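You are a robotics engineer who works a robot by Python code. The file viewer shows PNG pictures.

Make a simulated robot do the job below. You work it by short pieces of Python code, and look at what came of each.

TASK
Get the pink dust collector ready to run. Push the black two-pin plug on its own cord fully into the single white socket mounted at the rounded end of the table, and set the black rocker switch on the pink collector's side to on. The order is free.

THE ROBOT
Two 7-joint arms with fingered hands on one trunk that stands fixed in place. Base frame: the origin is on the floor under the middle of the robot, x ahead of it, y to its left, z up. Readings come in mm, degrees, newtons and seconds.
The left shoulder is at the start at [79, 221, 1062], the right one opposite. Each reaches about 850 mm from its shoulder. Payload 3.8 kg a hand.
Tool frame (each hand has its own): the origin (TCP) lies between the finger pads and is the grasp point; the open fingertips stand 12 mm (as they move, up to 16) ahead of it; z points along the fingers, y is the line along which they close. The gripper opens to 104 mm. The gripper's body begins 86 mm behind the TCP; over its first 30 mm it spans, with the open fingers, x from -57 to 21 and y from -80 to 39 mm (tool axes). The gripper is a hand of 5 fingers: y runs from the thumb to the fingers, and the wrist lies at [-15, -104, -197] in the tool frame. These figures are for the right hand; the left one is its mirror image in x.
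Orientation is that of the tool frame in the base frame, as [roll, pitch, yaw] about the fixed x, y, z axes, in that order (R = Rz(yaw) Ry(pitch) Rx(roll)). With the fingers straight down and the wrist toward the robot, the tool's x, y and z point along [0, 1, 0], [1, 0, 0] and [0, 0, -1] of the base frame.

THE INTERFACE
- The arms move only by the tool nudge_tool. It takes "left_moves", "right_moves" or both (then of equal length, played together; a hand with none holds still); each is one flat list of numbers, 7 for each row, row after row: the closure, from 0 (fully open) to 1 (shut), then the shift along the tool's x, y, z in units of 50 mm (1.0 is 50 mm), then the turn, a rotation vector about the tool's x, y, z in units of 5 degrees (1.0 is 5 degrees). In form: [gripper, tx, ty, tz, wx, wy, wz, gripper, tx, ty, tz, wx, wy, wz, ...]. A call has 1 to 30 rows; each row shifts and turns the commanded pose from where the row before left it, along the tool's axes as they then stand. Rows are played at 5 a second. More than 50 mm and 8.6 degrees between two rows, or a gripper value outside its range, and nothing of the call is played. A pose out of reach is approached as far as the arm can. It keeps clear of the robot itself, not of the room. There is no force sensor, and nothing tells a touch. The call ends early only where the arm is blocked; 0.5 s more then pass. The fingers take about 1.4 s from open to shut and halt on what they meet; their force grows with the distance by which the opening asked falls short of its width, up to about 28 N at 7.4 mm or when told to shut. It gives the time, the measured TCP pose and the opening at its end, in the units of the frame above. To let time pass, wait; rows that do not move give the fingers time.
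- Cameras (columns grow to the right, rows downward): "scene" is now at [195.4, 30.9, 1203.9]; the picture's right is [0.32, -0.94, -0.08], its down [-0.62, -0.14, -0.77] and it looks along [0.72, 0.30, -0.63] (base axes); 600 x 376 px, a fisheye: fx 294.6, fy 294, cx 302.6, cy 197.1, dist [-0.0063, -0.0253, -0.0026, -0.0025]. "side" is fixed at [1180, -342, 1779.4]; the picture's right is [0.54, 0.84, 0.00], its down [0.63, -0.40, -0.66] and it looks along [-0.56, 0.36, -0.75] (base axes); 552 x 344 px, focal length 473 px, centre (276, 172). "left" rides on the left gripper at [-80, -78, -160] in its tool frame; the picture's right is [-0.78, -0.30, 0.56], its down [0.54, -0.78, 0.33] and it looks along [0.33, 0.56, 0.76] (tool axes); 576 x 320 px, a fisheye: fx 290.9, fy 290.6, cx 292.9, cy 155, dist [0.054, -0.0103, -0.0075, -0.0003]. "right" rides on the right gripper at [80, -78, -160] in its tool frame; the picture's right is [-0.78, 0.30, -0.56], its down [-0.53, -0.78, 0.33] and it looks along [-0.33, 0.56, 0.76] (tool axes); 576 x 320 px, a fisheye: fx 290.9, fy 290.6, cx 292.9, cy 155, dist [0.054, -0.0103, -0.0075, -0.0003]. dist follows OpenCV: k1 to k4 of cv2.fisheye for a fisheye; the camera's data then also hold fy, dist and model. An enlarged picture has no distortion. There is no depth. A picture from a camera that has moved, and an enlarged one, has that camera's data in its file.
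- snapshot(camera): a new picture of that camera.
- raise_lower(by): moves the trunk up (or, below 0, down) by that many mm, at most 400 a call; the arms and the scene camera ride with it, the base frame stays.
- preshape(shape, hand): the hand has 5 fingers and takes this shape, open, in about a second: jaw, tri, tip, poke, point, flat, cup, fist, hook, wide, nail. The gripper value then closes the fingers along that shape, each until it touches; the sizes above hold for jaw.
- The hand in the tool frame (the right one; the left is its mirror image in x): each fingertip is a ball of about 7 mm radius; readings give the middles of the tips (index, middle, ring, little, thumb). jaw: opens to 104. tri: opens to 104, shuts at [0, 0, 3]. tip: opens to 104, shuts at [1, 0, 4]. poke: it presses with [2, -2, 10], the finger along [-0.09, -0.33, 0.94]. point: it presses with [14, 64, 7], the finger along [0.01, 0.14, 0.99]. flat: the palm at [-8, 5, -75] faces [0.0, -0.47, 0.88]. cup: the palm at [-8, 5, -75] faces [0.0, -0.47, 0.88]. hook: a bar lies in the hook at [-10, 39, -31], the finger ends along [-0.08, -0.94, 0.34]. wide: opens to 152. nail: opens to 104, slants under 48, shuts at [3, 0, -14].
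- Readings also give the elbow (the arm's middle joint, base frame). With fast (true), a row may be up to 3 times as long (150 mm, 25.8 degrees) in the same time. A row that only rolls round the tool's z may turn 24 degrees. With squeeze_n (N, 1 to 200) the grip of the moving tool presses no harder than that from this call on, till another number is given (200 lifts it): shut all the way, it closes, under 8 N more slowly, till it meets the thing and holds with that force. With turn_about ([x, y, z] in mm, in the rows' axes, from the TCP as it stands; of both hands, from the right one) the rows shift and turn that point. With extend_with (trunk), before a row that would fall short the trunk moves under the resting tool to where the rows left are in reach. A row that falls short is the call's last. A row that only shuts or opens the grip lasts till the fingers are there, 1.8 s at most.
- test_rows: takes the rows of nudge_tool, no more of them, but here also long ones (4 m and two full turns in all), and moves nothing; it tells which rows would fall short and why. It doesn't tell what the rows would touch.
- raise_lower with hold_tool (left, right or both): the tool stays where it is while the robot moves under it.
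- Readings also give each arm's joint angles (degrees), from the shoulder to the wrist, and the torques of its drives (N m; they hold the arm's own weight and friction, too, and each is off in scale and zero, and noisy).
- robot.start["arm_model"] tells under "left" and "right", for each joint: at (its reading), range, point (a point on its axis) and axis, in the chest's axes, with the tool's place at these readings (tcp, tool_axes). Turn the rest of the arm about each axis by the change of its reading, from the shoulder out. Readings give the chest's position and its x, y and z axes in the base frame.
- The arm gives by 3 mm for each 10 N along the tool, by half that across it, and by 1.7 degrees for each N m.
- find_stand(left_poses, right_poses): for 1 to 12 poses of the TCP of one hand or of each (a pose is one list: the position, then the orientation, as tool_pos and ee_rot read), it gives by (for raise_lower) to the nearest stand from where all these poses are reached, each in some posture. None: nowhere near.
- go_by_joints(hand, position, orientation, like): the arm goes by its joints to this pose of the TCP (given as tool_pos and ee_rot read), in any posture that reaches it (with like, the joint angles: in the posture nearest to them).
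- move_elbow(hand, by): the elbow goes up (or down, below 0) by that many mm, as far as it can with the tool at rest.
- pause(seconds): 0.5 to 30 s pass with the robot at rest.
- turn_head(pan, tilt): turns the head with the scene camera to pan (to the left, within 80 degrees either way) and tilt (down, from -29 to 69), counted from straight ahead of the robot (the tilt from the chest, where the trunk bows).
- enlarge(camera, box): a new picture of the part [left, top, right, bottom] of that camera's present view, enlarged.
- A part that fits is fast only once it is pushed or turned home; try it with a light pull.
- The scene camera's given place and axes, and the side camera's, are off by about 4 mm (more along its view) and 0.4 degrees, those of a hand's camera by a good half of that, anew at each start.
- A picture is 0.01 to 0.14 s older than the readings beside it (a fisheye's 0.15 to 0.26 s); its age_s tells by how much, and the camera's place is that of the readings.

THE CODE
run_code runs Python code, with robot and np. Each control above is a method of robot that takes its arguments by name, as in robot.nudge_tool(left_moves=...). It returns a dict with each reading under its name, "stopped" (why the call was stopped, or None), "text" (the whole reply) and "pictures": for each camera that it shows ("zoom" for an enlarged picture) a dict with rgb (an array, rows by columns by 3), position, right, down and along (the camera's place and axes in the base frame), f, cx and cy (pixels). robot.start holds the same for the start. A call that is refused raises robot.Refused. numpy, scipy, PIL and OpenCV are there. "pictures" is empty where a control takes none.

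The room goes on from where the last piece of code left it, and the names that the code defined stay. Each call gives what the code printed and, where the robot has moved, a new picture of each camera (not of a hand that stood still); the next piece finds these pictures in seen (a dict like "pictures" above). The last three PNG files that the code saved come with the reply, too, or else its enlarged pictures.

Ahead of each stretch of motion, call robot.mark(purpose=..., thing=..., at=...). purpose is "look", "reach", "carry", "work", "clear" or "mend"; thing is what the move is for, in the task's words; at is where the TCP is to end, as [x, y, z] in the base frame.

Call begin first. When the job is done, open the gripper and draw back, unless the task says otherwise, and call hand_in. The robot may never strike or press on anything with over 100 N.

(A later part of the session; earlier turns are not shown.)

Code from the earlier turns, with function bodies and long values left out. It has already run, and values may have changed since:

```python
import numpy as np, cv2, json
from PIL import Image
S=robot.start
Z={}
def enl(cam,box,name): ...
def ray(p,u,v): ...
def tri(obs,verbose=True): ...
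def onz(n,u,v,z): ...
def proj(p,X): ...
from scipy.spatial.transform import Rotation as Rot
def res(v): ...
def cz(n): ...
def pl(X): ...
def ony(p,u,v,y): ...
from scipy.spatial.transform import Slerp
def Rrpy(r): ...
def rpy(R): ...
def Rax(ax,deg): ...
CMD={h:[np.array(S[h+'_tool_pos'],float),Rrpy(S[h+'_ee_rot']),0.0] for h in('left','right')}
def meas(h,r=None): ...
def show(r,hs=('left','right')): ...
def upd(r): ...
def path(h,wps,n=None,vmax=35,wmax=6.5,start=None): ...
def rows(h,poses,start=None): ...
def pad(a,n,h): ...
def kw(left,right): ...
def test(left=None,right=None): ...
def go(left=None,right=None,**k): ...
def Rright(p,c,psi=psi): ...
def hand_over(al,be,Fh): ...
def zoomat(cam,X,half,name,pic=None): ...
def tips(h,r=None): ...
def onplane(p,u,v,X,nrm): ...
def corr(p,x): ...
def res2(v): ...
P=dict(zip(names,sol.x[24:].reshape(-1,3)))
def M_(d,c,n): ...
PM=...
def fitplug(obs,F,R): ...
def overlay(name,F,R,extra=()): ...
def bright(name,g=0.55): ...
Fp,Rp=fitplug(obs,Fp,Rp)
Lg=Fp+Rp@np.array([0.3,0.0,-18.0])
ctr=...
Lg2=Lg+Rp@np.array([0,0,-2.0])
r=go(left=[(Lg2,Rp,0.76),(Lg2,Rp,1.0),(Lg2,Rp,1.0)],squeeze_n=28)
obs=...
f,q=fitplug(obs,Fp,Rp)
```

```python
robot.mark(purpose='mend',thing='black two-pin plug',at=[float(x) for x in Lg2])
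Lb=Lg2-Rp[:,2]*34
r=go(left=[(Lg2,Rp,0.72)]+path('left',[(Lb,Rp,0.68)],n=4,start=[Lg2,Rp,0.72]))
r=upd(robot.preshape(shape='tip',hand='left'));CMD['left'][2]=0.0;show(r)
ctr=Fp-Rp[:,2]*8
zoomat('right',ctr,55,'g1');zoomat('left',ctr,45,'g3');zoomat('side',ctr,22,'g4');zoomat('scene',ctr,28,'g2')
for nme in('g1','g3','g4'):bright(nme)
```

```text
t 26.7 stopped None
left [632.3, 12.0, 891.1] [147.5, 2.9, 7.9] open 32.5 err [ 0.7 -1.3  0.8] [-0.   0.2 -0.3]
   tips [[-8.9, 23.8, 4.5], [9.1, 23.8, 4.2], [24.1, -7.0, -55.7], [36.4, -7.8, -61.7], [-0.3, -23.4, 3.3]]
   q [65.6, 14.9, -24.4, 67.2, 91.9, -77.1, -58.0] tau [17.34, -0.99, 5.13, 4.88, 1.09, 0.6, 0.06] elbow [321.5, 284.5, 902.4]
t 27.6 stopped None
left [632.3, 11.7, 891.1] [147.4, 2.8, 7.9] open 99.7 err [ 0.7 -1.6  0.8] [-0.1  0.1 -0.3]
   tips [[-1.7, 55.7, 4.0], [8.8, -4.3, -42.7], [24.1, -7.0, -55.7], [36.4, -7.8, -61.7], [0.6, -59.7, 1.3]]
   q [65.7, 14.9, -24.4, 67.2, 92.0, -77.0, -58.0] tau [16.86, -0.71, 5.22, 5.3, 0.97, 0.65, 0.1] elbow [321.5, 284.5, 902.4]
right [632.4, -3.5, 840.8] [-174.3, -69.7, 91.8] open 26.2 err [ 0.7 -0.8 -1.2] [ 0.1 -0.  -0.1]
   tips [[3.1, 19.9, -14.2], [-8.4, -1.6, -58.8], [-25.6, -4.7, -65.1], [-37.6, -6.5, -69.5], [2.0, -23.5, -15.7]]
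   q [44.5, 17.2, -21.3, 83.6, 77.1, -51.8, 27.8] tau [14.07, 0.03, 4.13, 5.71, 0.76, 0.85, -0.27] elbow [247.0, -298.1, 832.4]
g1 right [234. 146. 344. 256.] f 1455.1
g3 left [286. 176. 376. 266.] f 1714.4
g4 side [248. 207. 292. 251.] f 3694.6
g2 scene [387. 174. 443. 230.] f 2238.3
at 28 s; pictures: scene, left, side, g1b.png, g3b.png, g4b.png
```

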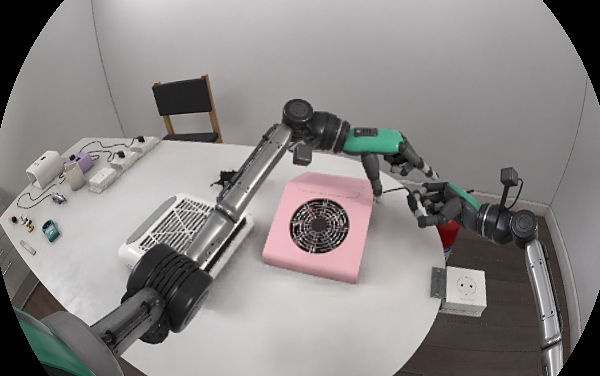

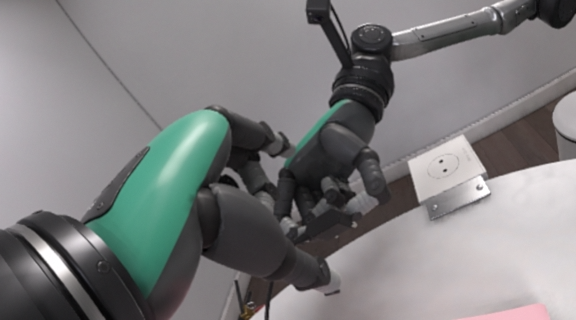

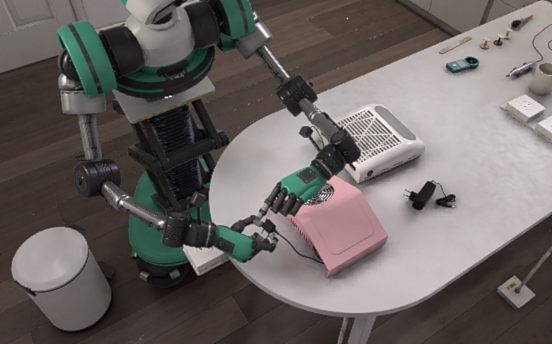

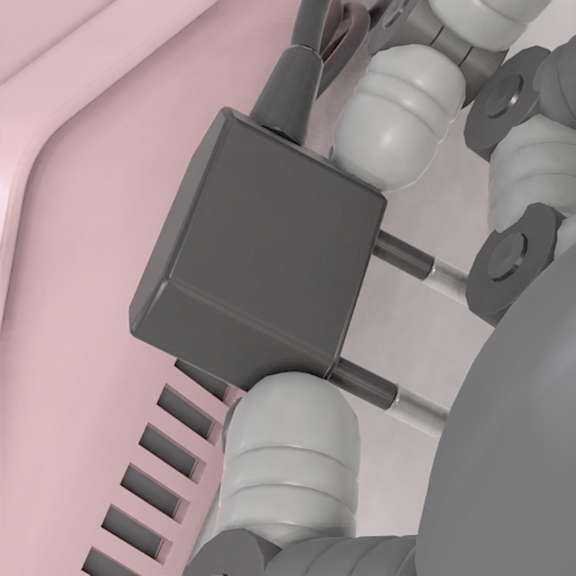

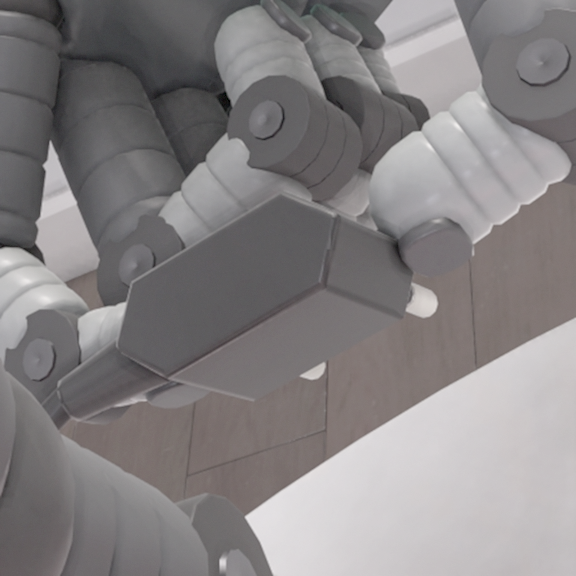

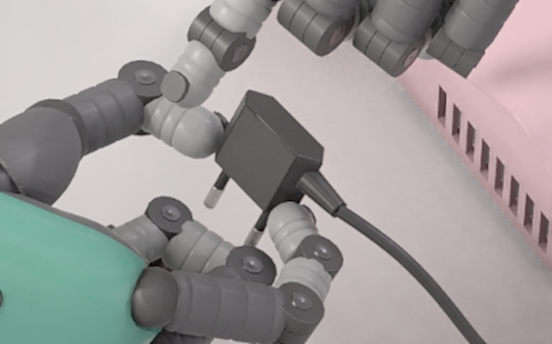

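```python
obs=[('g1','tBA',168,279),('g1','tBB',227,110),('g1','tFB',385,198),('g1','tFA',330,367),('g1','sBA',131,333),('g1','Bm',430,269),('g1','Am',393,397),
('g3','tBA',280,195),('g3','sBA',336,215),('g3','bBA',323,285),('g3','tBB',132,284),('g3','sBB',118,345),('g3','bBB',167,377),('g3','bFA',404,316),('g3','bFB',252,398),
('g4','tBA',246,104),('g4','tBB',296,156),('g4','tFA',215,159),('g4','tFB',264,211),('g4','bBB',323,148),('g4','sr',339,209),('g4','A1',208,205)]
f,q=fitplug(obs,Fp,Rp);print(np.round(Rp.T@(f-Fp),1),np.round(np.degrees(Rot.from_matrix(Rp.T@q).as_rotvec()),1))
print(np.round((tips('right')-f)@q,1))
Fp2,Rp2=f,q
```

```text
res [('g1', 'tBA', [-6.0, -2.0]), ('g1', 'tBB', [4.0, 5.0]), ('g1', 'tFB', [2.0, -0.0]), ('g1', 'tFA', [3.0, -5.0]), ('g1', 'sBA', [-1.0, -4.0]), ('g1', 'Bm', [-5.0, -2.0]), ('g1', 'Am', [-7.0, -2.0]), ('g3', 'tBA', [4.0, -9.0]), ('g3', 'sBA', [1.0, 2.0]), ('g3', 'bBA', [4.0, 2.0]), ('g3', 'tBB', [-1.0, -8.0]), ('g3', 'sBB', [2.0, -2.0]), ('g3', 'bBB', [0.0, -0.0]), ('g3', 'bFA', [3.0, -1.0]), ('g3', 'bFB', [4.0, -1.0]), ('g4', 'tBA', [2.0, 1.0]), ('g4', 'tBB', [3.0, 2.0]), ('g4', 'tFA', [0.0, 2.0]), ('g4', 'tFB', [2.0, 3.0]), ('g4', 'bBB', [5.0, 2.0]), ('g4', 'sr', [4.0, 5.0]), ('g4', 'A1', [0.0, 3.0])]
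[ 0.1 -2.8  0.1] [ 0.7 -0.8 -0.4]
[[ 20.5   5.4  -3.7]
 [ -1.9  46.1  17. ]
 [ -4.8  48.7  35.1]
 [ -6.4  50.5  47.8]
 [-22.9   5.4  -1.6]]
at 28 s; pictures: none, as the robot has not moved
```

```python
Fp,Rp=Fp2,Rp2
Lg=Fp+Rp@np.array([0.3,0.3,-19.0]);Lb=CMD['left'][0].copy();Rb=CMD['left'][1].copy()
robot.mark(purpose='mend',thing='black two-pin plug',at=[float(x) for x in Lg])
sl=Slerp([0,1],Rot.from_matrix([Rb,Rp]))
ps=[(Lb+(Lg-Lb)*s,sl(s).as_matrix(),0.74) for s in(0.02,0.08,0.2,0.38,0.6,0.8,0.94,1.0)]+[(Lg,Rp,0.76),(Lg,Rp,1.0),(Lg,Rp,1.0)]
r=go(left=ps,squeeze_n=28);show(r,['right'])
ctr=Fp-Rp[:,2]*10
zoomat('right',ctr,60,'g5');zoomat('scene',ctr,28,'g6');zoomat('left',ctr,50,'g7')
print(np.round((tips('left')-Fp)@Rp,1))
```

```text
t 32.6 stopped None
left [632.3, -2.4, 858.6] [148.1, 3.7, 8.0] open 4.7 err [-0.6  1.2 -0.9] [-0.1  0.  -0.1]
   tips [[-0.8, 10.4, 5.1], [8.9, -2.9, -53.5], [25.1, -7.4, -62.0], [36.3, -7.7, -66.5], [0.8, -11.3, 2.0]]
   q [64.3, 12.8, -25.7, 64.4, 90.7, -75.3, -60.5] tau [16.49, -0.72, 5.02, 4.8, 0.89, 0.45, 0.05] elbow [316.9, 271.9, 898.6]
t 32.6 stopped None
right [632.4, -3.2, 840.7] [-174.3, -69.7, 91.8] open 26.3 err [ 0.7 -0.5 -1.3] [ 0.1 -0.  -0.1]
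   tips [[3.1, 19.9, -14.2], [-8.4, -1.6, -58.8], [-25.6, -4.7, -65.1], [-37.6, -6.5, -69.5], [2.2, -23.0, -13.8]]
   q [44.5, 17.1, -21.3, 83.6, 77.2, -51.7, 27.7] tau [14.19, 0.24, 4.67, 6.0, 0.74, 0.9, -0.23] elbow [247.0, -298.1, 832.4]
g5 right [225. 141. 345. 261.] f 1326.4
g6 scene [385. 174. 441. 230.] f 2238.3
g7 left [255. 159. 355. 259.] f 1589.7
[[ -0.9   9.1 -13.8]
 [  8.9  -4.2 -72.4]
 [ 25.1  -8.7 -80.8]
 [ 36.3  -9.  -85.3]
 [  0.7 -12.6 -16.9]]
at 33 s; pictures: scene, left, side, g5.png, g6.png, g7.png
```

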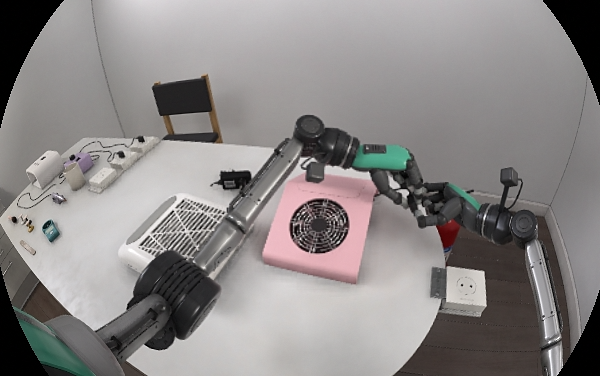

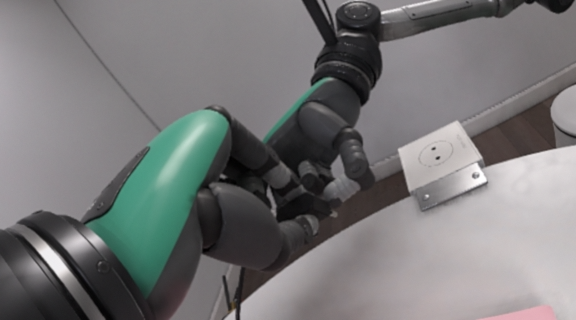

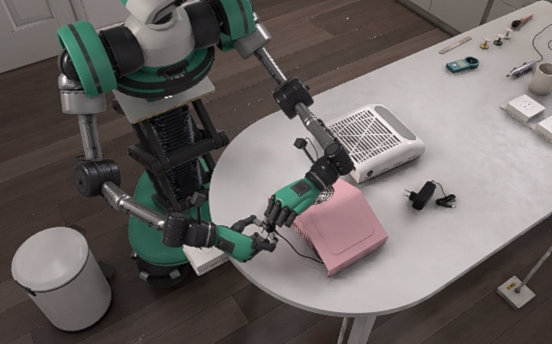

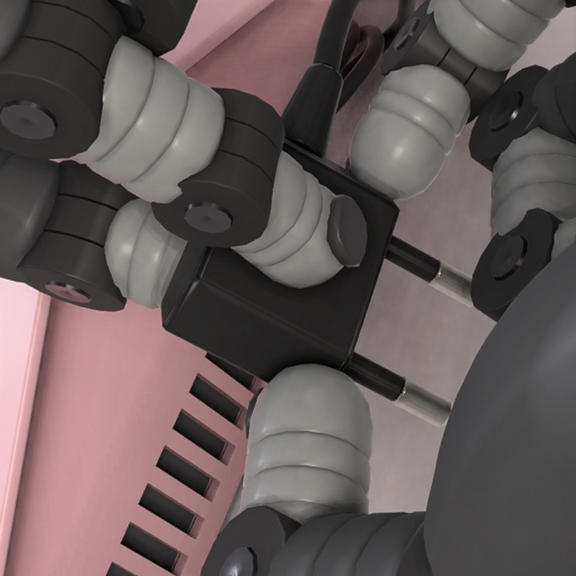

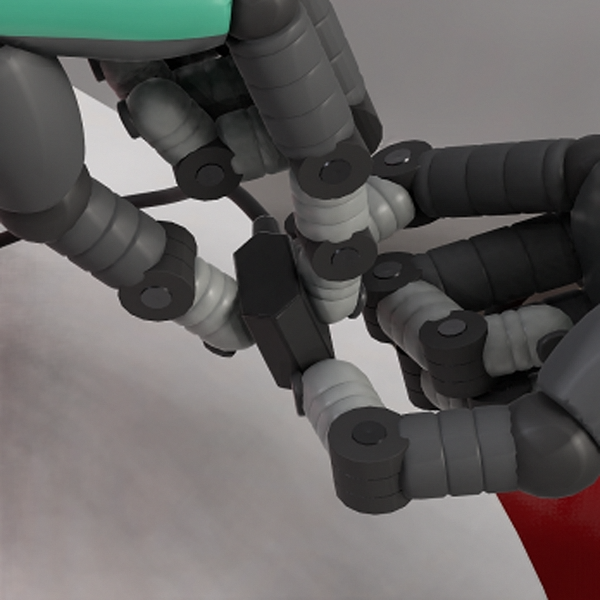

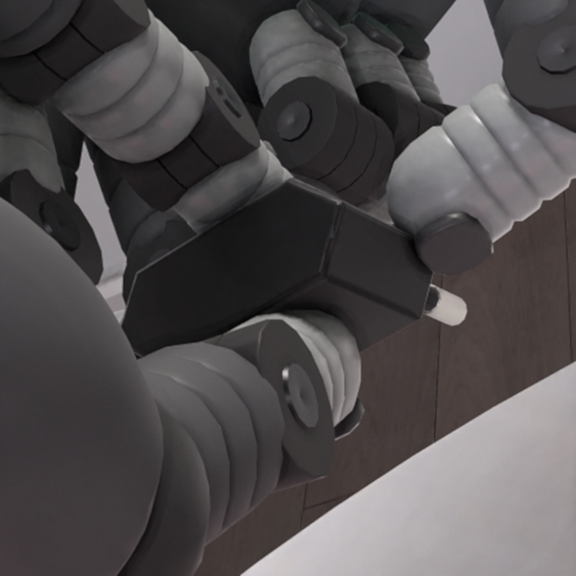

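```python
H1,H2=P['h1'],P['h2'];H=(H1+H2)/2;print(H,H1-H2)
def campose(h,p,R):
    s=1 if h=='right' else -1
    ref=S['pictures'][h];p0_,R0=meas(h,S);q={k:v for k,v in ref.items() if k!='rgb'}
    q['position']=p+R@(R0.T@(ref['position']-p0_))
    for k in('right','down','along'):q[k]=R@(R0.T@ref[k])
    return q
Rr0=CMD['right'][1];pr0=CMD['right'][0].copy()
for T,yaw,roll in[([560,-300,800],0,0),([580,-310,800],10,0),([560,-310,790],10,-10),([590,-300,790],15,-10),([560,-310,810],0,-10)]:
    R=Rax([0,0,1],yaw)@Rax([1,0,0],roll)@Rr0;cp=campose('right',np.array(T,float),R);d=H-cp['position']
    print(T,yaw,roll,np.round(cp['position']),np.round(proj(cp,H)),np.round(proj(cp,H+[0,0,40])),'elev',round(np.degrees(np.arcsin(-d[2]/np.linalg.norm(d)))),'az',round(np.degrees(np.arctan2(d[0],d[1]))))
```

```text
[ 539.23139703 -143.36148427  754.38563459] [-0.04964945 19.30022501 -0.11169868]
[560, -300, 800] 0 0 [ 502. -429.  932.] [199. 228.] [172. 211.] elev 32 az 7
[580, -310, 800] 10 0 [ 546. -447.  932.] [197. 219.] [171. 201.] elev 30 az -1
[560, -310, 790] 10 -10 [ 521. -423.  942.] [180. 187.] [155. 166.] elev 34 az 4
[590, -300, 790] 15 -10 [ 561. -415.  942.] [174. 200.] [148. 181.] elev 35 az -5
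[560, -310, 810] 0 -10 [ 502. -414.  962.] [179. 217.] [154. 200.] elev 37 az 8
at 33 s; pictures: none, as the robot has not moved
```

```python
robot.mark(purpose='clear',thing='black two-pin plug',at=[545.,-310.,788.])
w=Rp[:,2]+0.6*Rp[:,1];w/=np.linalg.norm(w)
st=[pr0,Rr0,0.57]
a=[(pr0,Rr0,0.57),(pr0,Rr0,0.57)]+[(pr0+w*s,Rr0,0.57) for s in(4,13,28,46)]
r=go(right=a);show(r,['left'])
zoomat('right',ctr,55,'g1');zoomat('left',ctr,50,'g3');zoomat('side',ctr,22,'g4');zoomat('scene',ctr,28,'g2')
for nme in('g1','g3','g2'):bright(nme)
```

```text
t 35.1 stopped None
right [635.9, -43.0, 820.8] [-174.3, -69.7, 91.8] open 43.7 err [-0.3  0.4 -0.2] [ 0.1 -0.  -0.1]
   tips [[0.6, 29.0, -12.2], [-8.9, -2.8, -47.3], [-26.0, -6.2, -55.1], [-36.0, -7.8, -61.4], [1.2, -29.9, -14.9]]
   q [42.8, 19.4, -17.8, 80.5, 82.7, -53.9, 20.4] tau [13.28, 1.0, 4.07, 5.69, 0.66, 0.67, -0.24] elbow [238.0, -307.6, 831.3]
t 35.1 stopped None
left [632.4, -2.3, 858.4] [148.3, 3.7, 8.0] open 4.7 err [-0.5  1.3 -1.1] [ 0.1  0.1 -0.1]
   tips [[-0.8, 10.4, 5.1], [8.1, -1.2, -58.9], [25.8, -3.8, -66.4], [36.3, -5.5, -70.7], [0.8, -11.3, 2.0]]
   q [64.3, 12.8, -25.7, 64.4, 90.6, -75.3, -60.4] tau [17.45, -0.96, 5.05, 5.25, 1.12, 0.61, 0.15] elbow [314.9, 274.4, 897.3]
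g1 right [169. 131. 279. 241.] f 1393.8
g3 left [255. 159. 355. 259.] f 1589.7
g4 side [249. 206. 293. 250.] f 3694.6
g2 scene [385. 174. 441. 230.] f 2238.3
at 35 s; pictures: scene, right, side, g1b.png, g3b.png, g2b.png
```

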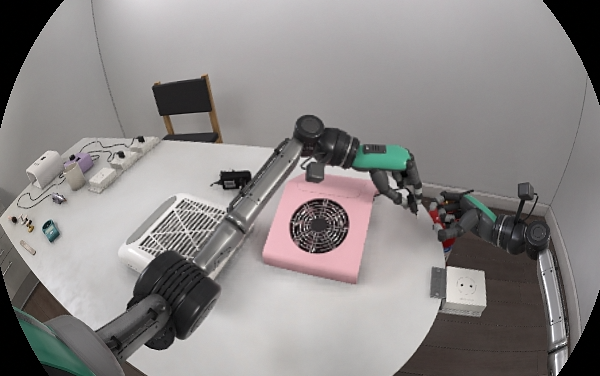

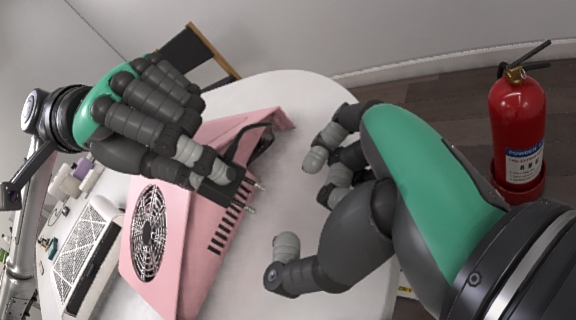

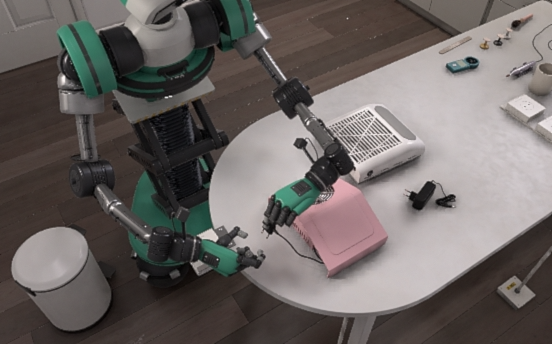

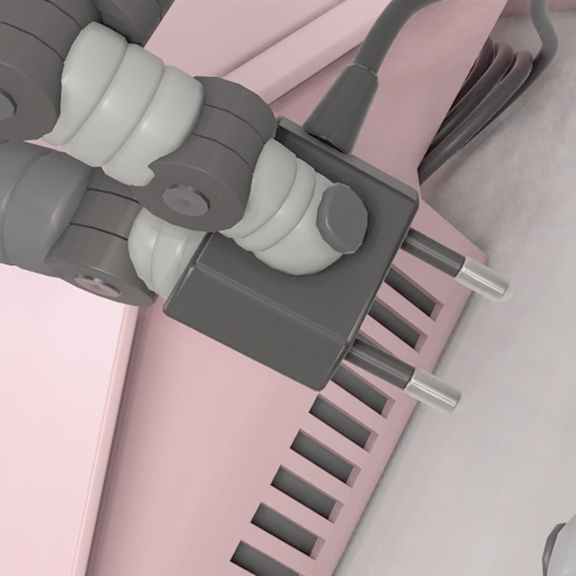

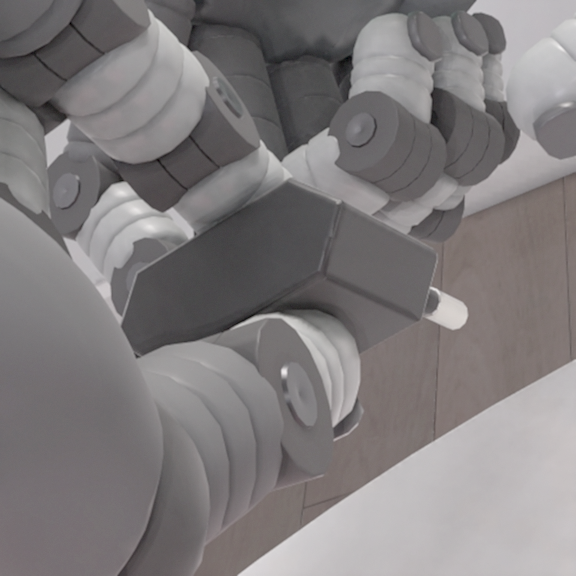

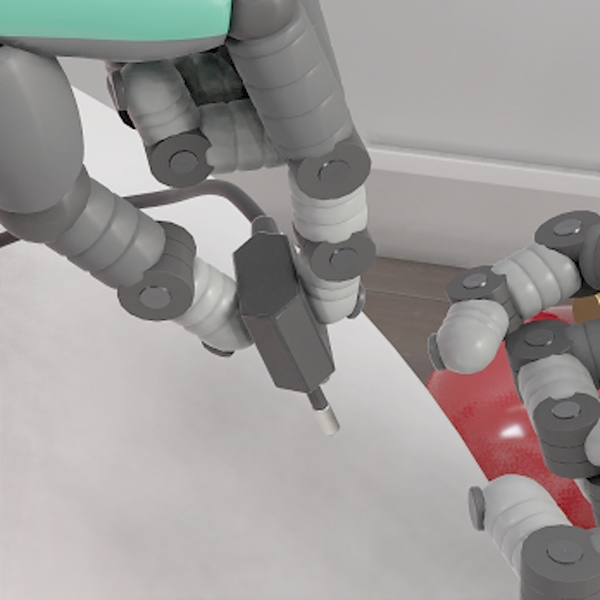

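```python
obs=[('g1','tBA',196,268),('g1','tFB',416,196),('g1','tFA',346,351),('g1','sFA',319,390),('g1','sBA',166,313),('g1','Bm',463,270),('g1','Am',411,381),('g1','A1',459,403),('g1','B1',509,292),
('g3','tBA',290,180),('g3','sBA',340,203),('g3','bBA',325,274),('g3','tBB',138,272),('g3','sBB',121,323),('g3','bFA',423,318),('g3','sFA',436,252),('g3','A1',462,319),
('g2','A1',334,434),('g2','Am',322,409),('g2','sBA',274,317),('g2','sFA',305,392),('g2','bBA',245,316),('g2','bFA',277,385)]
f,q=fitplug(obs,Fp,Rp);pl0,Rl0=meas('left')
Fl=Rl0.T@(f-pl0);Rlt=Rl0.T@q;print(Fl,np.degrees(Rot.from_matrix(Rlt).as_rotvec()))
zoomat('right',[730,80,775],45,'g5');bright('g5',0.7);zoomat('side',[690,30,800],50,'g6')
```

```text
res [('g1', 'tBA', [-3.0, 5.0]), ('g1', 'tFB', [2.0, 12.0]), ('g1', 'tFA', [5.0, -1.0]), ('g1', 'sFA', [4.0, 5.0]), ('g1', 'sBA', [1.0, 7.0]), ('g1', 'Bm', [-4.0, 1.0]), ('g1', 'Am', [-1.0, 1.0]), ('g1', 'A1', [7.0, 6.0]), ('g1', 'B1', [2.0, 6.0]), ('g3', 'tBA', [-3.0, -9.0]), ('g3', 'sBA', [-2.0, -1.0]), ('g3', 'bBA', [-1.0, -0.0]), ('g3', 'tBB', [-8.0, -5.0]), ('g3', 'sBB', [-7.0, 12.0]), ('g3', 'bFA', [-5.0, -0.0]), ('g3', 'sFA', [-6.0, -1.0]), ('g3', 'A1', [-12.0, -7.0]), ('g2', 'A1', [-5.0, -1.0]), ('g2', 'Am', [-7.0, -3.0]), ('g2', 'sBA', [-8.0, 5.0]), ('g2', 'sFA', [-2.0, 2.0]), ('g2', 'bBA', [-12.0, 4.0]), ('g2', 'bFA', [-6.0, 6.0])]
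[ 0.54368663 -0.38966257 18.38567408] [2.35542046 1.06405377 0.0309327 ]
g5 right [218. 102. 308. 192.] f 1810.7
g6 side [247. 200. 347. 300.] f 1625.6
at 35 s; pictures: g5.png, g5b.png, g6.png
```

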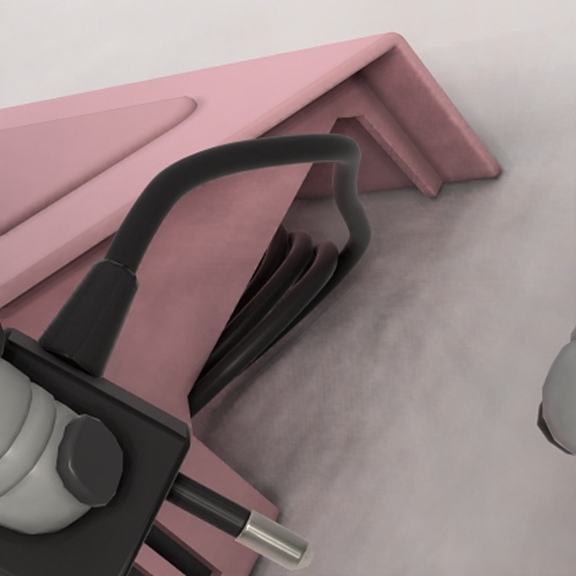

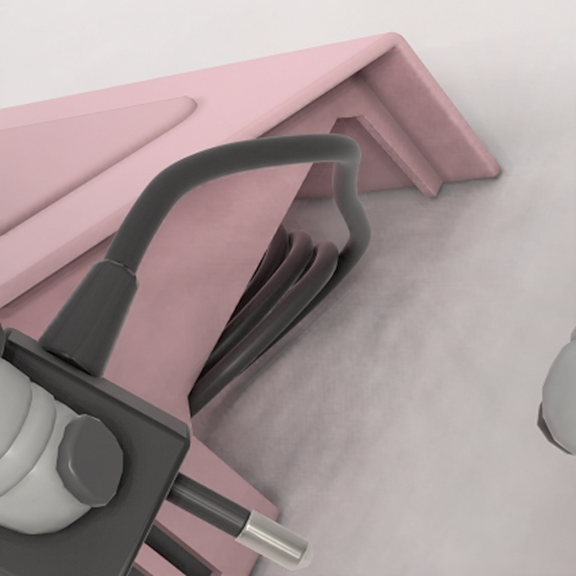

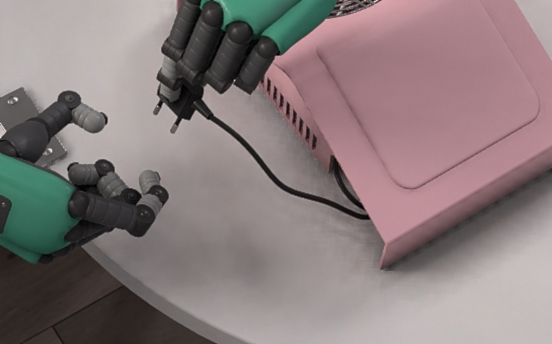

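```python
def plug2left(F,Rq):
    R=Rq@Rlt.T;return F-R@Fl,R
def Rplug(az):
    c=np.array([np.cos(np.radians(az)),np.sin(np.radians(az)),0]);p=np.array([0,0,-1.]);return np.c_[c,np.cross(p,c),p]
print(Rplug(90))
T1,R1=plug2left(np.array([578,-88,812.]),Rplug(52))
Tend,Rend=plug2left(H+[0,0,32],Rplug(90.1))
robot.mark(purpose='carry',thing='black two-pin plug',at=[float(x) for x in Tend])
pr_=path('right',[(np.array([600,-190,820.]),Rr0,0.57),(np.array([545,-310,790.]),Rr0,0.57)],n=14)
pl_=[tuple(CMD['left'])]*2+path('left',[(T1,R1,1.0)],n=14)
t=test(left=pl_,right=pr_)
if 'every row' in t['text']:
    r=go(left=pl_,right=pr_)
    pl0,Rl0=meas('left');ctr=pl0+Rl0@Fl
    zoomat('right',ctr,40,'g1');zoomat('left',ctr-Rl0[:,2]*8,50,'g3');zoomat('side',[670,0,780],62,'g6')
```

```text
[[ 6.123234e-17  1.000000e+00  0.000000e+00]
 [ 1.000000e+00 -6.123234e-17  0.000000e+00]
 [ 0.000000e+00  0.000000e+00 -1.000000e+00]]
every row is in reach
left fingertips at the last pose, as now bent (base frame): [[584.0, -95.0, 826.0], [579.0, -78.0, 890.0], [588.0, -62.0, 896.0], [594.0, -53.0, 901.0], [568.0, -81.0, 828.0]]
right fingertips at the last pose, as now bent (base frame): [[576.0, -319.0, 794.0], [549.0, -358.0, 798.0], [546.0, -372.0, 786.0], [546.0, -382.0, 778.0], [518.0, -328.0, 797.0]]
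t 38.6 stopped None
left [576.4, -88.9, 830.3] [177.9, 1.2, 51.8] open 4.7 err [-1.2 -1.  -0.1] [ 0.1  0.3 -0.2]
   tips [[-0.8, 10.4, 5.1], [8.1, -1.2, -58.9], [25.8, -3.8, -66.4], [36.3, -5.5, -70.7], [0.8, -11.3, 2.0]]
   q [67.4, 9.4, -51.7, 90.4, 37.3, -77.9, 19.7] tau [15.78, -3.48, 6.83, 4.27, -0.19, 0.84, 0.17] elbow [326.3, 245.1, 902.2]
right [546.1, -312.8, 786.3] [-174.3, -69.7, 91.8] open 43.7 err [ 1.1 -2.8 -3.7] [ 0.1 -0.  -0.1]
   tips [[0.6, 29.0, -12.2], [-8.9, -2.8, -47.3], [-26.0, -6.2, -55.1], [-36.0, -7.8, -61.4], [1.2, -29.9, -14.9]]
   q [26.4, 39.0, 7.3, 73.7, 107.0, -76.4, -2.6] tau [10.48, 9.91, 5.12, 4.8, 1.02, 0.13, -0.24] elbow [156.7, -405.4, 848.6]
g1 right [114. 117. 194. 197.] f 1676.5
g3 left [258. 161. 358. 261.] f 1581.9
g6 side [220. 192. 344. 316.] f 1311.0
at 39 s; pictures: scene, right, left, side, g1.png, g3.png, g6.png
```

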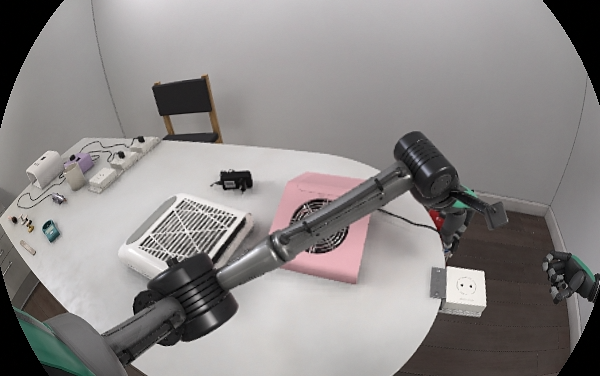

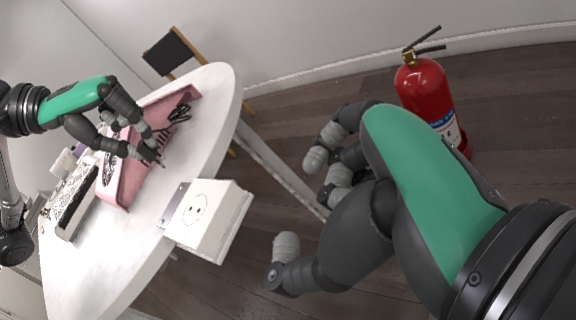

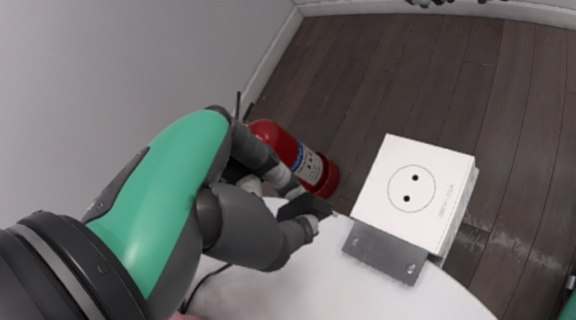

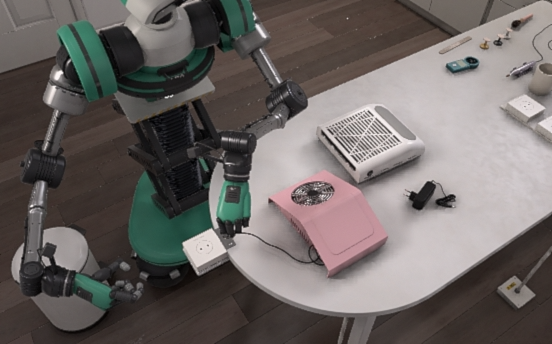

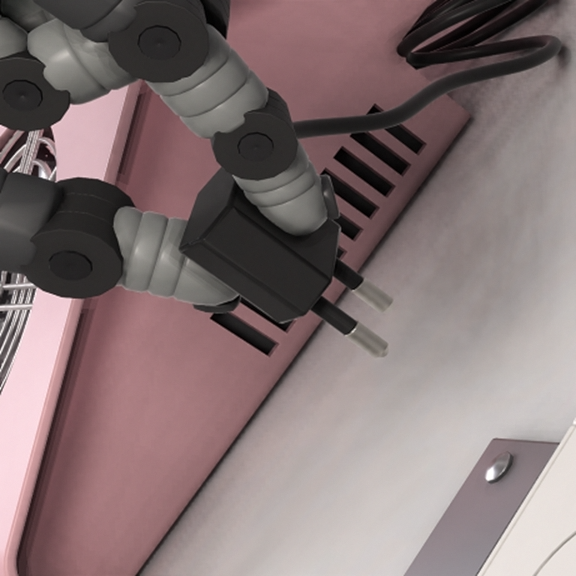

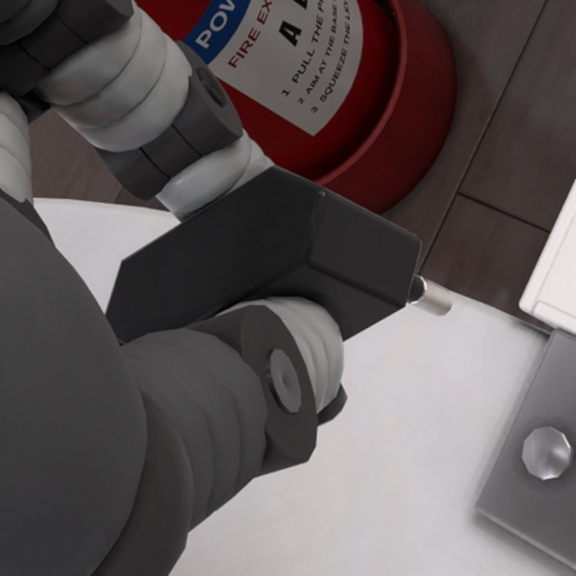

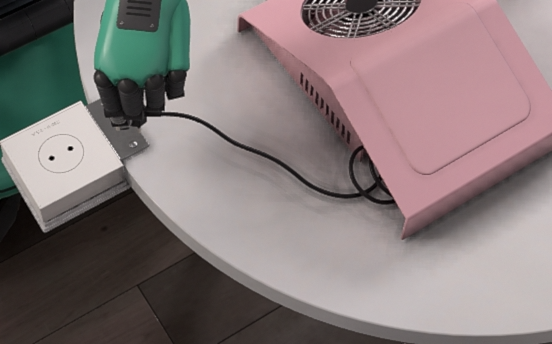

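```python
zoomat('left',H,32,'h1');zoomat('right',H,26,'h2')
def holes(name,guess):
    g=cv2.cvtColor(Z[name]['rgb'],cv2.COLOR_RGB2GRAY);m=(g<70).astype(np.uint8)
    n,lab,st,cen=cv2.connectedComponentsWithStats(m);out=[]
    for X in guess:
        uv=proj(cz(name),X);k=[i for i in range(1,n) if 60<st[i,4]<4000];i=min(k,key=lambda i:np.linalg.norm(cen[i]-uv))
        out.append(cen[i]);print(name,np.round(uv,1),np.round(cen[i],1),st[i,2:],np.round(onz(cz(name),*cen[i],H[2]),1))
    return out
a=holes('h1',[H1,H2]);b=holes('h2',[H1,H2])
for i in(0,1):tri([(cz('h1'),*a[i]),(cz('h2'),*b[i])])
```

```text
h1 left [377. 153. 441. 217.] f 2148.7
h2 right [167. 186. 219. 238.] f 2148.7
h1 [238.2 368.5] [255.1 385.3] [  56   50 2214] [ 536.9 -132.7  754.4]
h1 [309.9 206.2] [324.4 224.2] [  57   48 2149] [ 537.1 -151.6  754.4]
h2 [282.2 256. ] [280.4 254.4] [ 26  34 506] [ 539.4 -133.1  754.4]
h2 [347.9 268.6] [346.5 267.1] [ 28  35 573] [ 539.5 -152.3  754.4]
[ 538.3 -132.8  753.9] [1.2, 1.2]
[ 538.5 -151.9  753.8] [1.1, 1.1]
at 39 s; pictures: h1.png, h2.png
```

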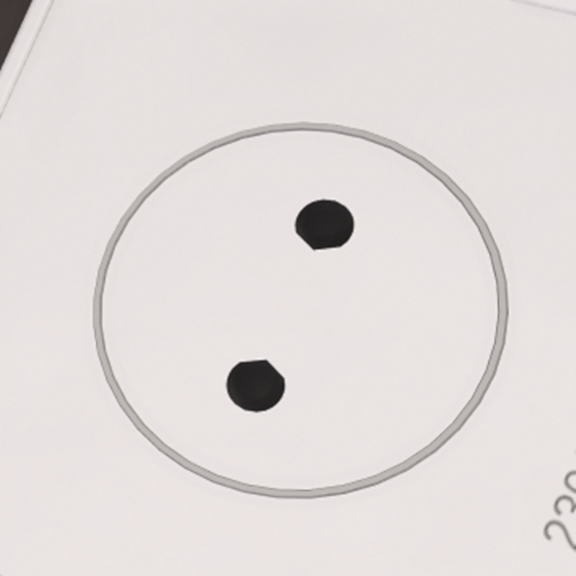

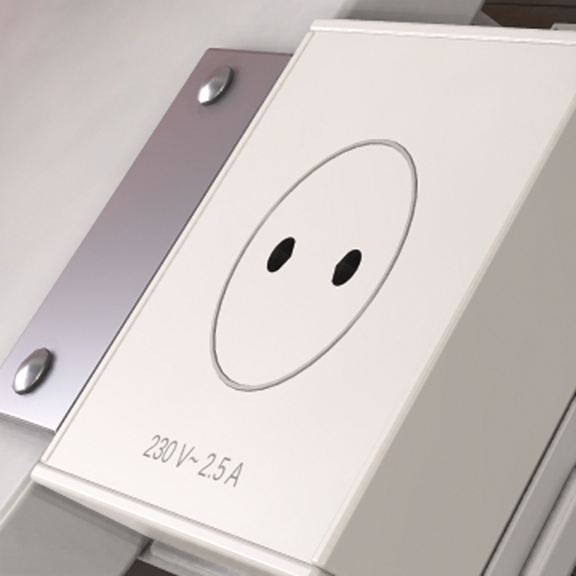

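```python
H=np.array([538.2,-142.4,754.1]);H1=H+[-.08,9.5,0];H2=H+[.08,-9.5,0]
Tend,Rend=plug2left(H+[0,0,27],Rplug(90.4))
robot.mark(purpose='carry',thing='black two-pin plug',at=[float(x) for x in Tend])
Tm,Rm=plug2left(H+[5,8,40],Rplug(85))
pl_=path('left',[(Tm,Rm,1.0),(Tend,Rend,1.0)],n=12)
t=test(left=pl_)
if 'every row' in t['text']:
    r=go(left=pl_)
    ctr=H+[0,0,12]
    zoomat('side',ctr,20,'g4');zoomat('scene',ctr,25,'g2');zoomat('right',ctr,26,'g1');zoomat('left',H+[0,-5,5],36,'g3')
```

```text
every row is in reach
left fingertips at the last pose, as now bent (base frame): [[547.0, -143.0, 795.0], [533.0, -133.0, 859.0], [530.0, -115.0, 865.0], [529.0, -104.0, 870.0], [526.0, -142.0, 798.0]]
t 41.6 stopped None
left [535.7, -141.9, 798.3] [177.7, 1.2, 90.6] open 4.7 err [-2.1  0.7 -1.2] [-0.1  0.1  0.2]
   tips [[-0.8, 10.4, 5.1], [8.1, -1.2, -58.9], [25.8, -3.8, -66.4], [36.3, -5.5, -70.7], [0.8, -11.3, 2.0]]
   q [68.7, -3.3, -66.6, 86.5, 13.1, -95.1, 68.5] tau [13.68, -5.36, 7.2, 4.38, -0.62, 0.38, 0.02] elbow [320.8, 176.5, 903.4]
g4 side [186. 225. 226. 265.] f 4064.1
g2 scene [443. 255. 493. 305.] f 2083.8
g1 right [159. 182. 211. 234.] f 2148.7
g3 left [293. 179. 365. 251.] f 2148.7
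at 42 s; pictures: scene, left, side, g2.png, g1.png, g3.png
```

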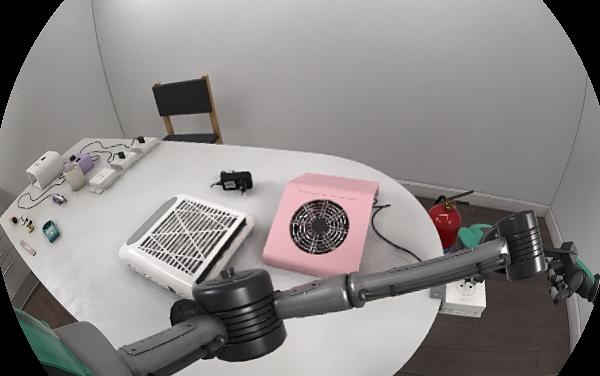

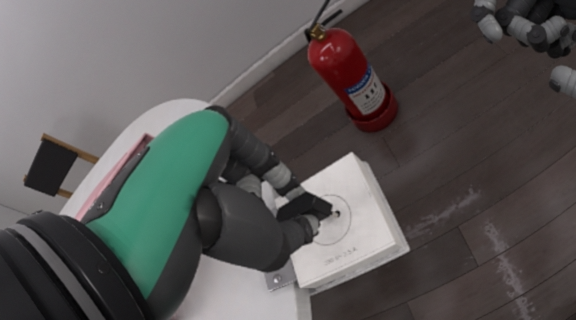

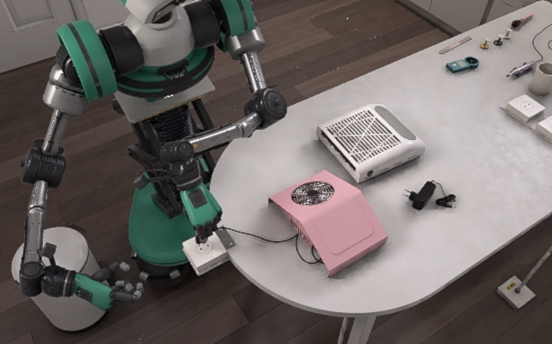

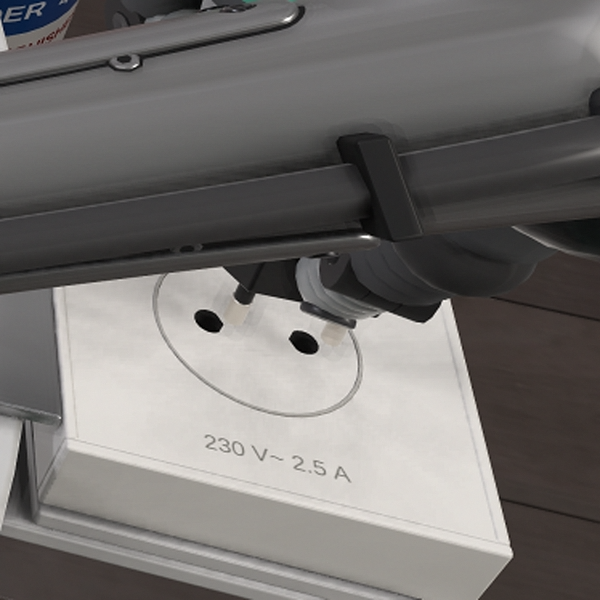

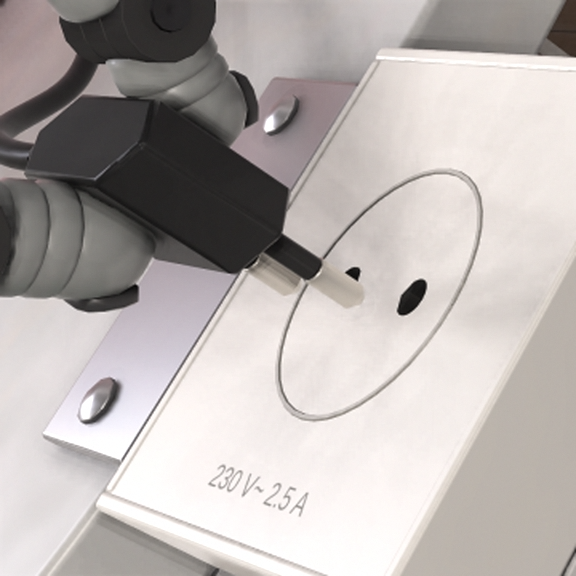

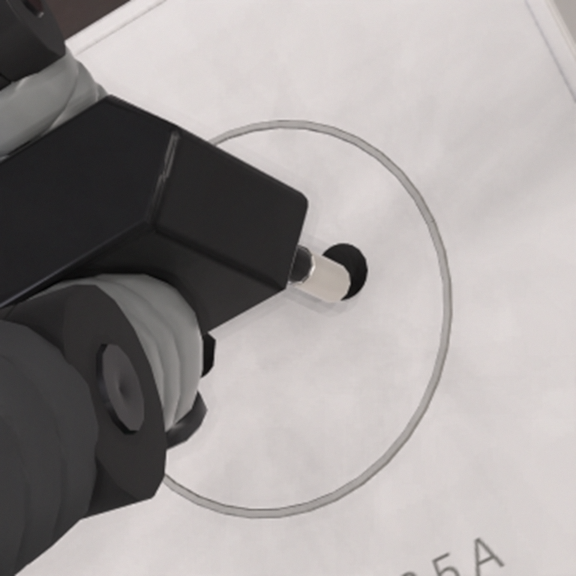

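```python
def relfit(obs,anch,F,R):
    off={}
    for im,l in anch.items():off[im]=np.mean([proj(cz(im),X)-[u,v] for X,u,v in l],0)
    print('offsets',{k:np.round(v,1).tolist() for k,v in off.items()})
    o2=[(im,k,u+off[im][0],v+off[im][1]) for im,k,u,v in obs]
    f,q=fitplug(o2,F,R)
    print('face-H',np.round(f-H,1),'rot',np.round(np.degrees(Rot.from_matrix(q@Rplug(90.4).T).as_rotvec()),1))
    print('tipA-H2',np.round(f+q@PM['A1']-H2,1),'tipB-H1',np.round(f+q@PM['B1']-H1,1))
    return f,q
pl0,Rl0=meas('left')
obs=[('g1','Am',315,272),('g1','A1',364,300),('g1','Bm',252,261),('g1','tBA',160,101),('g1','sBA',148,142),('g1','bBA',100,188),('g1','tFA',287,190),('g1','sFA',281,232),('g1','bFA',237,272),('g1','tBB',85,97),('g1','bBB',26,170),
('g2','Bm',242,299),('g2','B1',228,329),('g2','A1',324,351),
('g3','A1',344,290),('g3','Am',303,265),('g3','tBA',108,97),('g3','sBA',178,130),('g3','bBA',156,225),('g3','sFA',306,197),('g3','bFA',286,288)]
anch={'g1':[(H2,412,297)],'g2':[(H1,208,321),(H2,304,342)],'g3':[(H2,343,271)]}
f,q=relfit(obs,anch,pl0+Rl0@Fl,Rl0@Rlt)
print('pred',pl0+Rl0@Fl-H)
print('left tips over socket',tips('left')[[0,4]]-f)
bright('g4',0.7)
im=Z['g2']['rgb'][260:400,170:380];Image.fromarray(im).resize((840,560),Image.BICUBIC).save('z.png')
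```

```text
offsets {'g1': [-3.4, 6.7], 'g2': [-3.6, 3.1], 'g3': [-8.2, 10.0]}
res [('g1', 'Am', [-1.0, -2.0]), ('g1', 'A1', [-2.0, 2.0]), ('g1', 'Bm', [-1.0, 1.0]), ('g1', 'tBA', [2.0, -2.0]), ('g1', 'sBA', [-2.0, 1.0]), ('g1', 'bBA', [-1.0, -1.0]), ('g1', 'tFA', [8.0, 0.0]), ('g1', 'sFA', [2.0, 3.0]), ('g1', 'bFA', [0.0, 5.0]), ('g1', 'tBB', [2.0, 0.0]), ('g1', 'bBB', [-1.0, 11.0]), ('g2', 'Bm', [-0.0, 1.0]), ('g2', 'B1', [2.0, -5.0]), ('g2', 'A1', [3.0, -8.0]), ('g3', 'A1', [-3.0, -3.0]), ('g3', 'Am', [-6.0, 0.0]), ('g3', 'tBA', [-0.0, -6.0]), ('g3', 'sBA', [-3.0, -1.0]), ('g3', 'bBA', [0.0, 1.0]), ('g3', 'sFA', [0.0, 4.0]), ('g3', 'bFA', [5.0, 2.0])]
face-H [-4.  -1.3 26. ] rot [-1.5  2.3  1.2]
tipA-H2 [-4.5 -1.8  7.6] tipB-H1 [-4.9 -1.8  7.1]
pred [-2.15317758  0.66215032 25.80614601]
left tips over socket [[12.06539081  0.99478486 13.53970572]
 [-9.75757992  2.41261754 15.73235223]]
at 42 s; pictures: g4b.png, z.png
```

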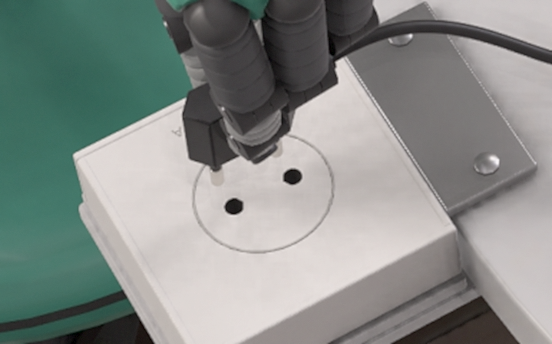

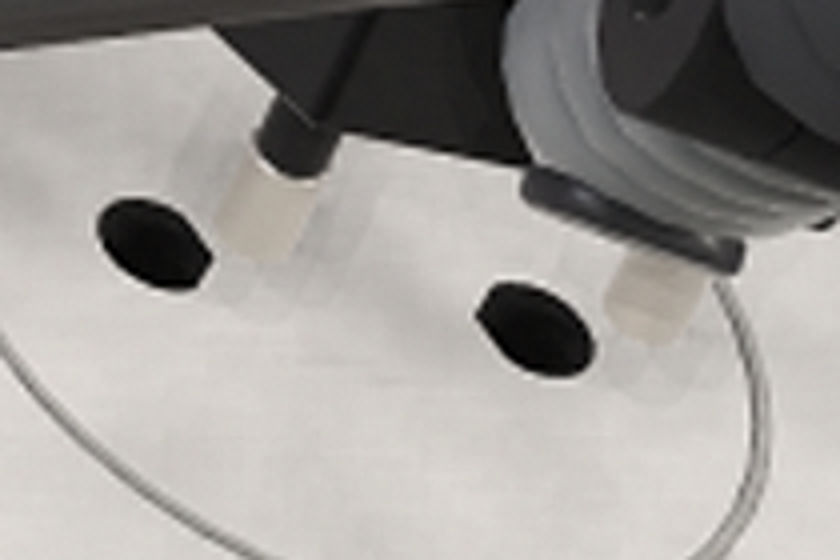

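```python
obs=[o for o in obs if o[0]!='g2']+[('g2','Bm',243.5,300),('g2','B1',233.5,324.5),('g2','A1',332,345.5),('g4','A1',217,183.5),('g4','B1',278,155.5),('g4','sFA',190,161),('g4','tFA',213,171),('g4','sBA',183,113),('g4','tBA',207,124)]
anch['g4']=[(H2,234,206),(H1,292,176)]
f,q=relfit(obs,anch,f,q)
o2=[o for o in obs if o[1] in('A1','B1','Am','Bm')]
f2,q2=relfit(o2,anch,f,q)
```

```text
offsets {'g1': [-3.4, 6.7], 'g2': [-3.6, 3.1], 'g3': [-8.2, 10.0], 'g4': [1.3, -2.2]}
res [('g1', 'Am', [-1.0, -2.0]), ('g1', 'A1', [-2.0, 2.0]), ('g1', 'Bm', [0.0, 0.0]), ('g1', 'tBA', [1.0, -3.0]), ('g1', 'sBA', [-4.0, 1.0]), ('g1', 'bBA', [-3.0, -1.0]), ('g1', 'tFA', [7.0, 0.0]), ('g1', 'sFA', [1.0, 3.0]), ('g1', 'bFA', [-1.0, 5.0]), ('g1', 'tBB', [2.0, -0.0]), ('g1', 'bBB', [-1.0, 10.0]), ('g3', 'A1', [-0.0, -5.0]), ('g3', 'Am', [-4.0, -2.0]), ('g3', 'tBA', [1.0, -7.0]), ('g3', 'sBA', [-2.0, -1.0]), ('g3', 'bBA', [0.0, 1.0]), ('g3', 'sFA', [2.0, 3.0]), ('g3', 'bFA', [6.0, 1.0]), ('g2', 'Bm', [1.0, 0.0]), ('g2', 'B1', [-1.0, -0.0]), ('g2', 'A1', [-2.0, -3.0]), ('g4', 'A1', [0.0, 0.0]), ('g4', 'B1', [-3.0, -1.0]), ('g4', 'sFA', [0.0, -1.0]), ('g4', 'tFA', [3.0, -1.0]), ('g4', 'sBA', [1.0, 4.0]), ('g4', 'tBA', [3.0, 3.0])]
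face-H [-4.  -1.6 26.2] rot [-1.8  2.2  0.8]
tipA-H2 [-4.6 -2.2  7.8] tipB-H1 [-4.8 -2.2  7.2]
offsets {'g1': [-3.4, 6.7], 'g2': [-3.6, 3.1], 'g3': [-8.2, 10.0], 'g4': [1.3, -2.2]}
res [('g1', 'Am', [-0.0, 0.0]), ('g1', 'A1', [-1.0, 4.0]), ('g1', 'Bm', [1.0, 0.0]), ('g3', 'A1', [1.0, -3.0]), ('g3', 'Am', [-1.0, 0.0]), ('g2', 'Bm', [1.0, -0.0]), ('g2', 'B1', [-1.0, -1.0]), ('g2', 'A1', [-3.0, -1.0]), ('g4', 'A1', [0.0, 0.0]), ('g4', 'B1', [-3.0, -1.0])]
face-H [-4.1 -1.8 26.1] rot [-1.   2.  -0.1]
tipA-H2 [-4.8 -2.2  7.6] tipB-H1 [-4.7 -2.2  7.2]
at 42 s; pictures: none, as the robot has not moved
```

```python
print(campose('left',pl0,Rl0)['position'],Z['g3']['position'])
tipc=(f+q@PM['A1']+f+q@PM['B1'])/2
dR=Rot.from_rotvec(np.radians([1.4,-2.1,-0.4])).as_matrix()
tgt=H+[0,0,3.5]
pnew=tgt+dR@(pl0-tipc)      # where the measured TCP should be
Rn=dR@CMD['left'][1]
err=pl0-CMD['left'][0]
cmd=pnew-err*0.5;print(pnew,cmd,CMD['left'][0])
robot.mark(purpose='carry',thing='black two-pin plug',at=[float(x) for x in pnew])
r=go(left=path('left',[(cmd,Rn,1.0)],n=4))
ctr=H+[0,0,10]
zoomat('scene',ctr,25,'g2');zoomat('side',ctr,20,'g4');zoomat('right',ctr,26,'g1');zoomat('left',H+[0,-5,5],36,'g3')
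im=Z['g2']['rgb'][260:400,170:380];Image.fromarray(im).resize((840,560),Image.BICUBIC).save('z.png')
Image.fromarray(Z['g1']['rgb']).save('g1.png');Image.fromarray(Z['g3']['rgb']).save('g3.png')
```

```text
[ 452.59584356 -220.09491658  955.71148053] [ 452.7 -221.3  957.5]
[ 539.05677776 -140.6099067   794.38723695] [ 540.12436333 -140.96223708  794.98377784] [ 537.83517115 -142.60466074  799.49308178]
t 43.0 stopped None
left [539.5, -139.2, 794.9] [175.6, -0.1, 90.0] open 4.8 err [-0.6  1.8 -0.1] [-0.2  0.1  0. ]
   tips [[-0.8, 10.4, 5.1], [8.1, -1.2, -58.9], [25.8, -3.8, -66.4], [36.3, -5.5, -70.7], [-0.2, -10.6, 2.3]]
   q [72.2, -1.6, -71.4, 86.6, 15.4, -93.6, 71.6] tau [13.98, -4.66, 7.4, 3.26, -0.76, 0.48, 0.07] elbow [331.8, 184.3, 916.4]
g2 scene [443. 255. 493. 305.] f 2083.8
g4 side [186. 226. 226. 266.] f 4064.1
g1 right [160. 182. 212. 234.] f 2148.7
g3 left [296. 182. 368. 254.] f 2148.7
at 43 s; pictures: scene, left, side, z.png, g1.png, g3.png
```

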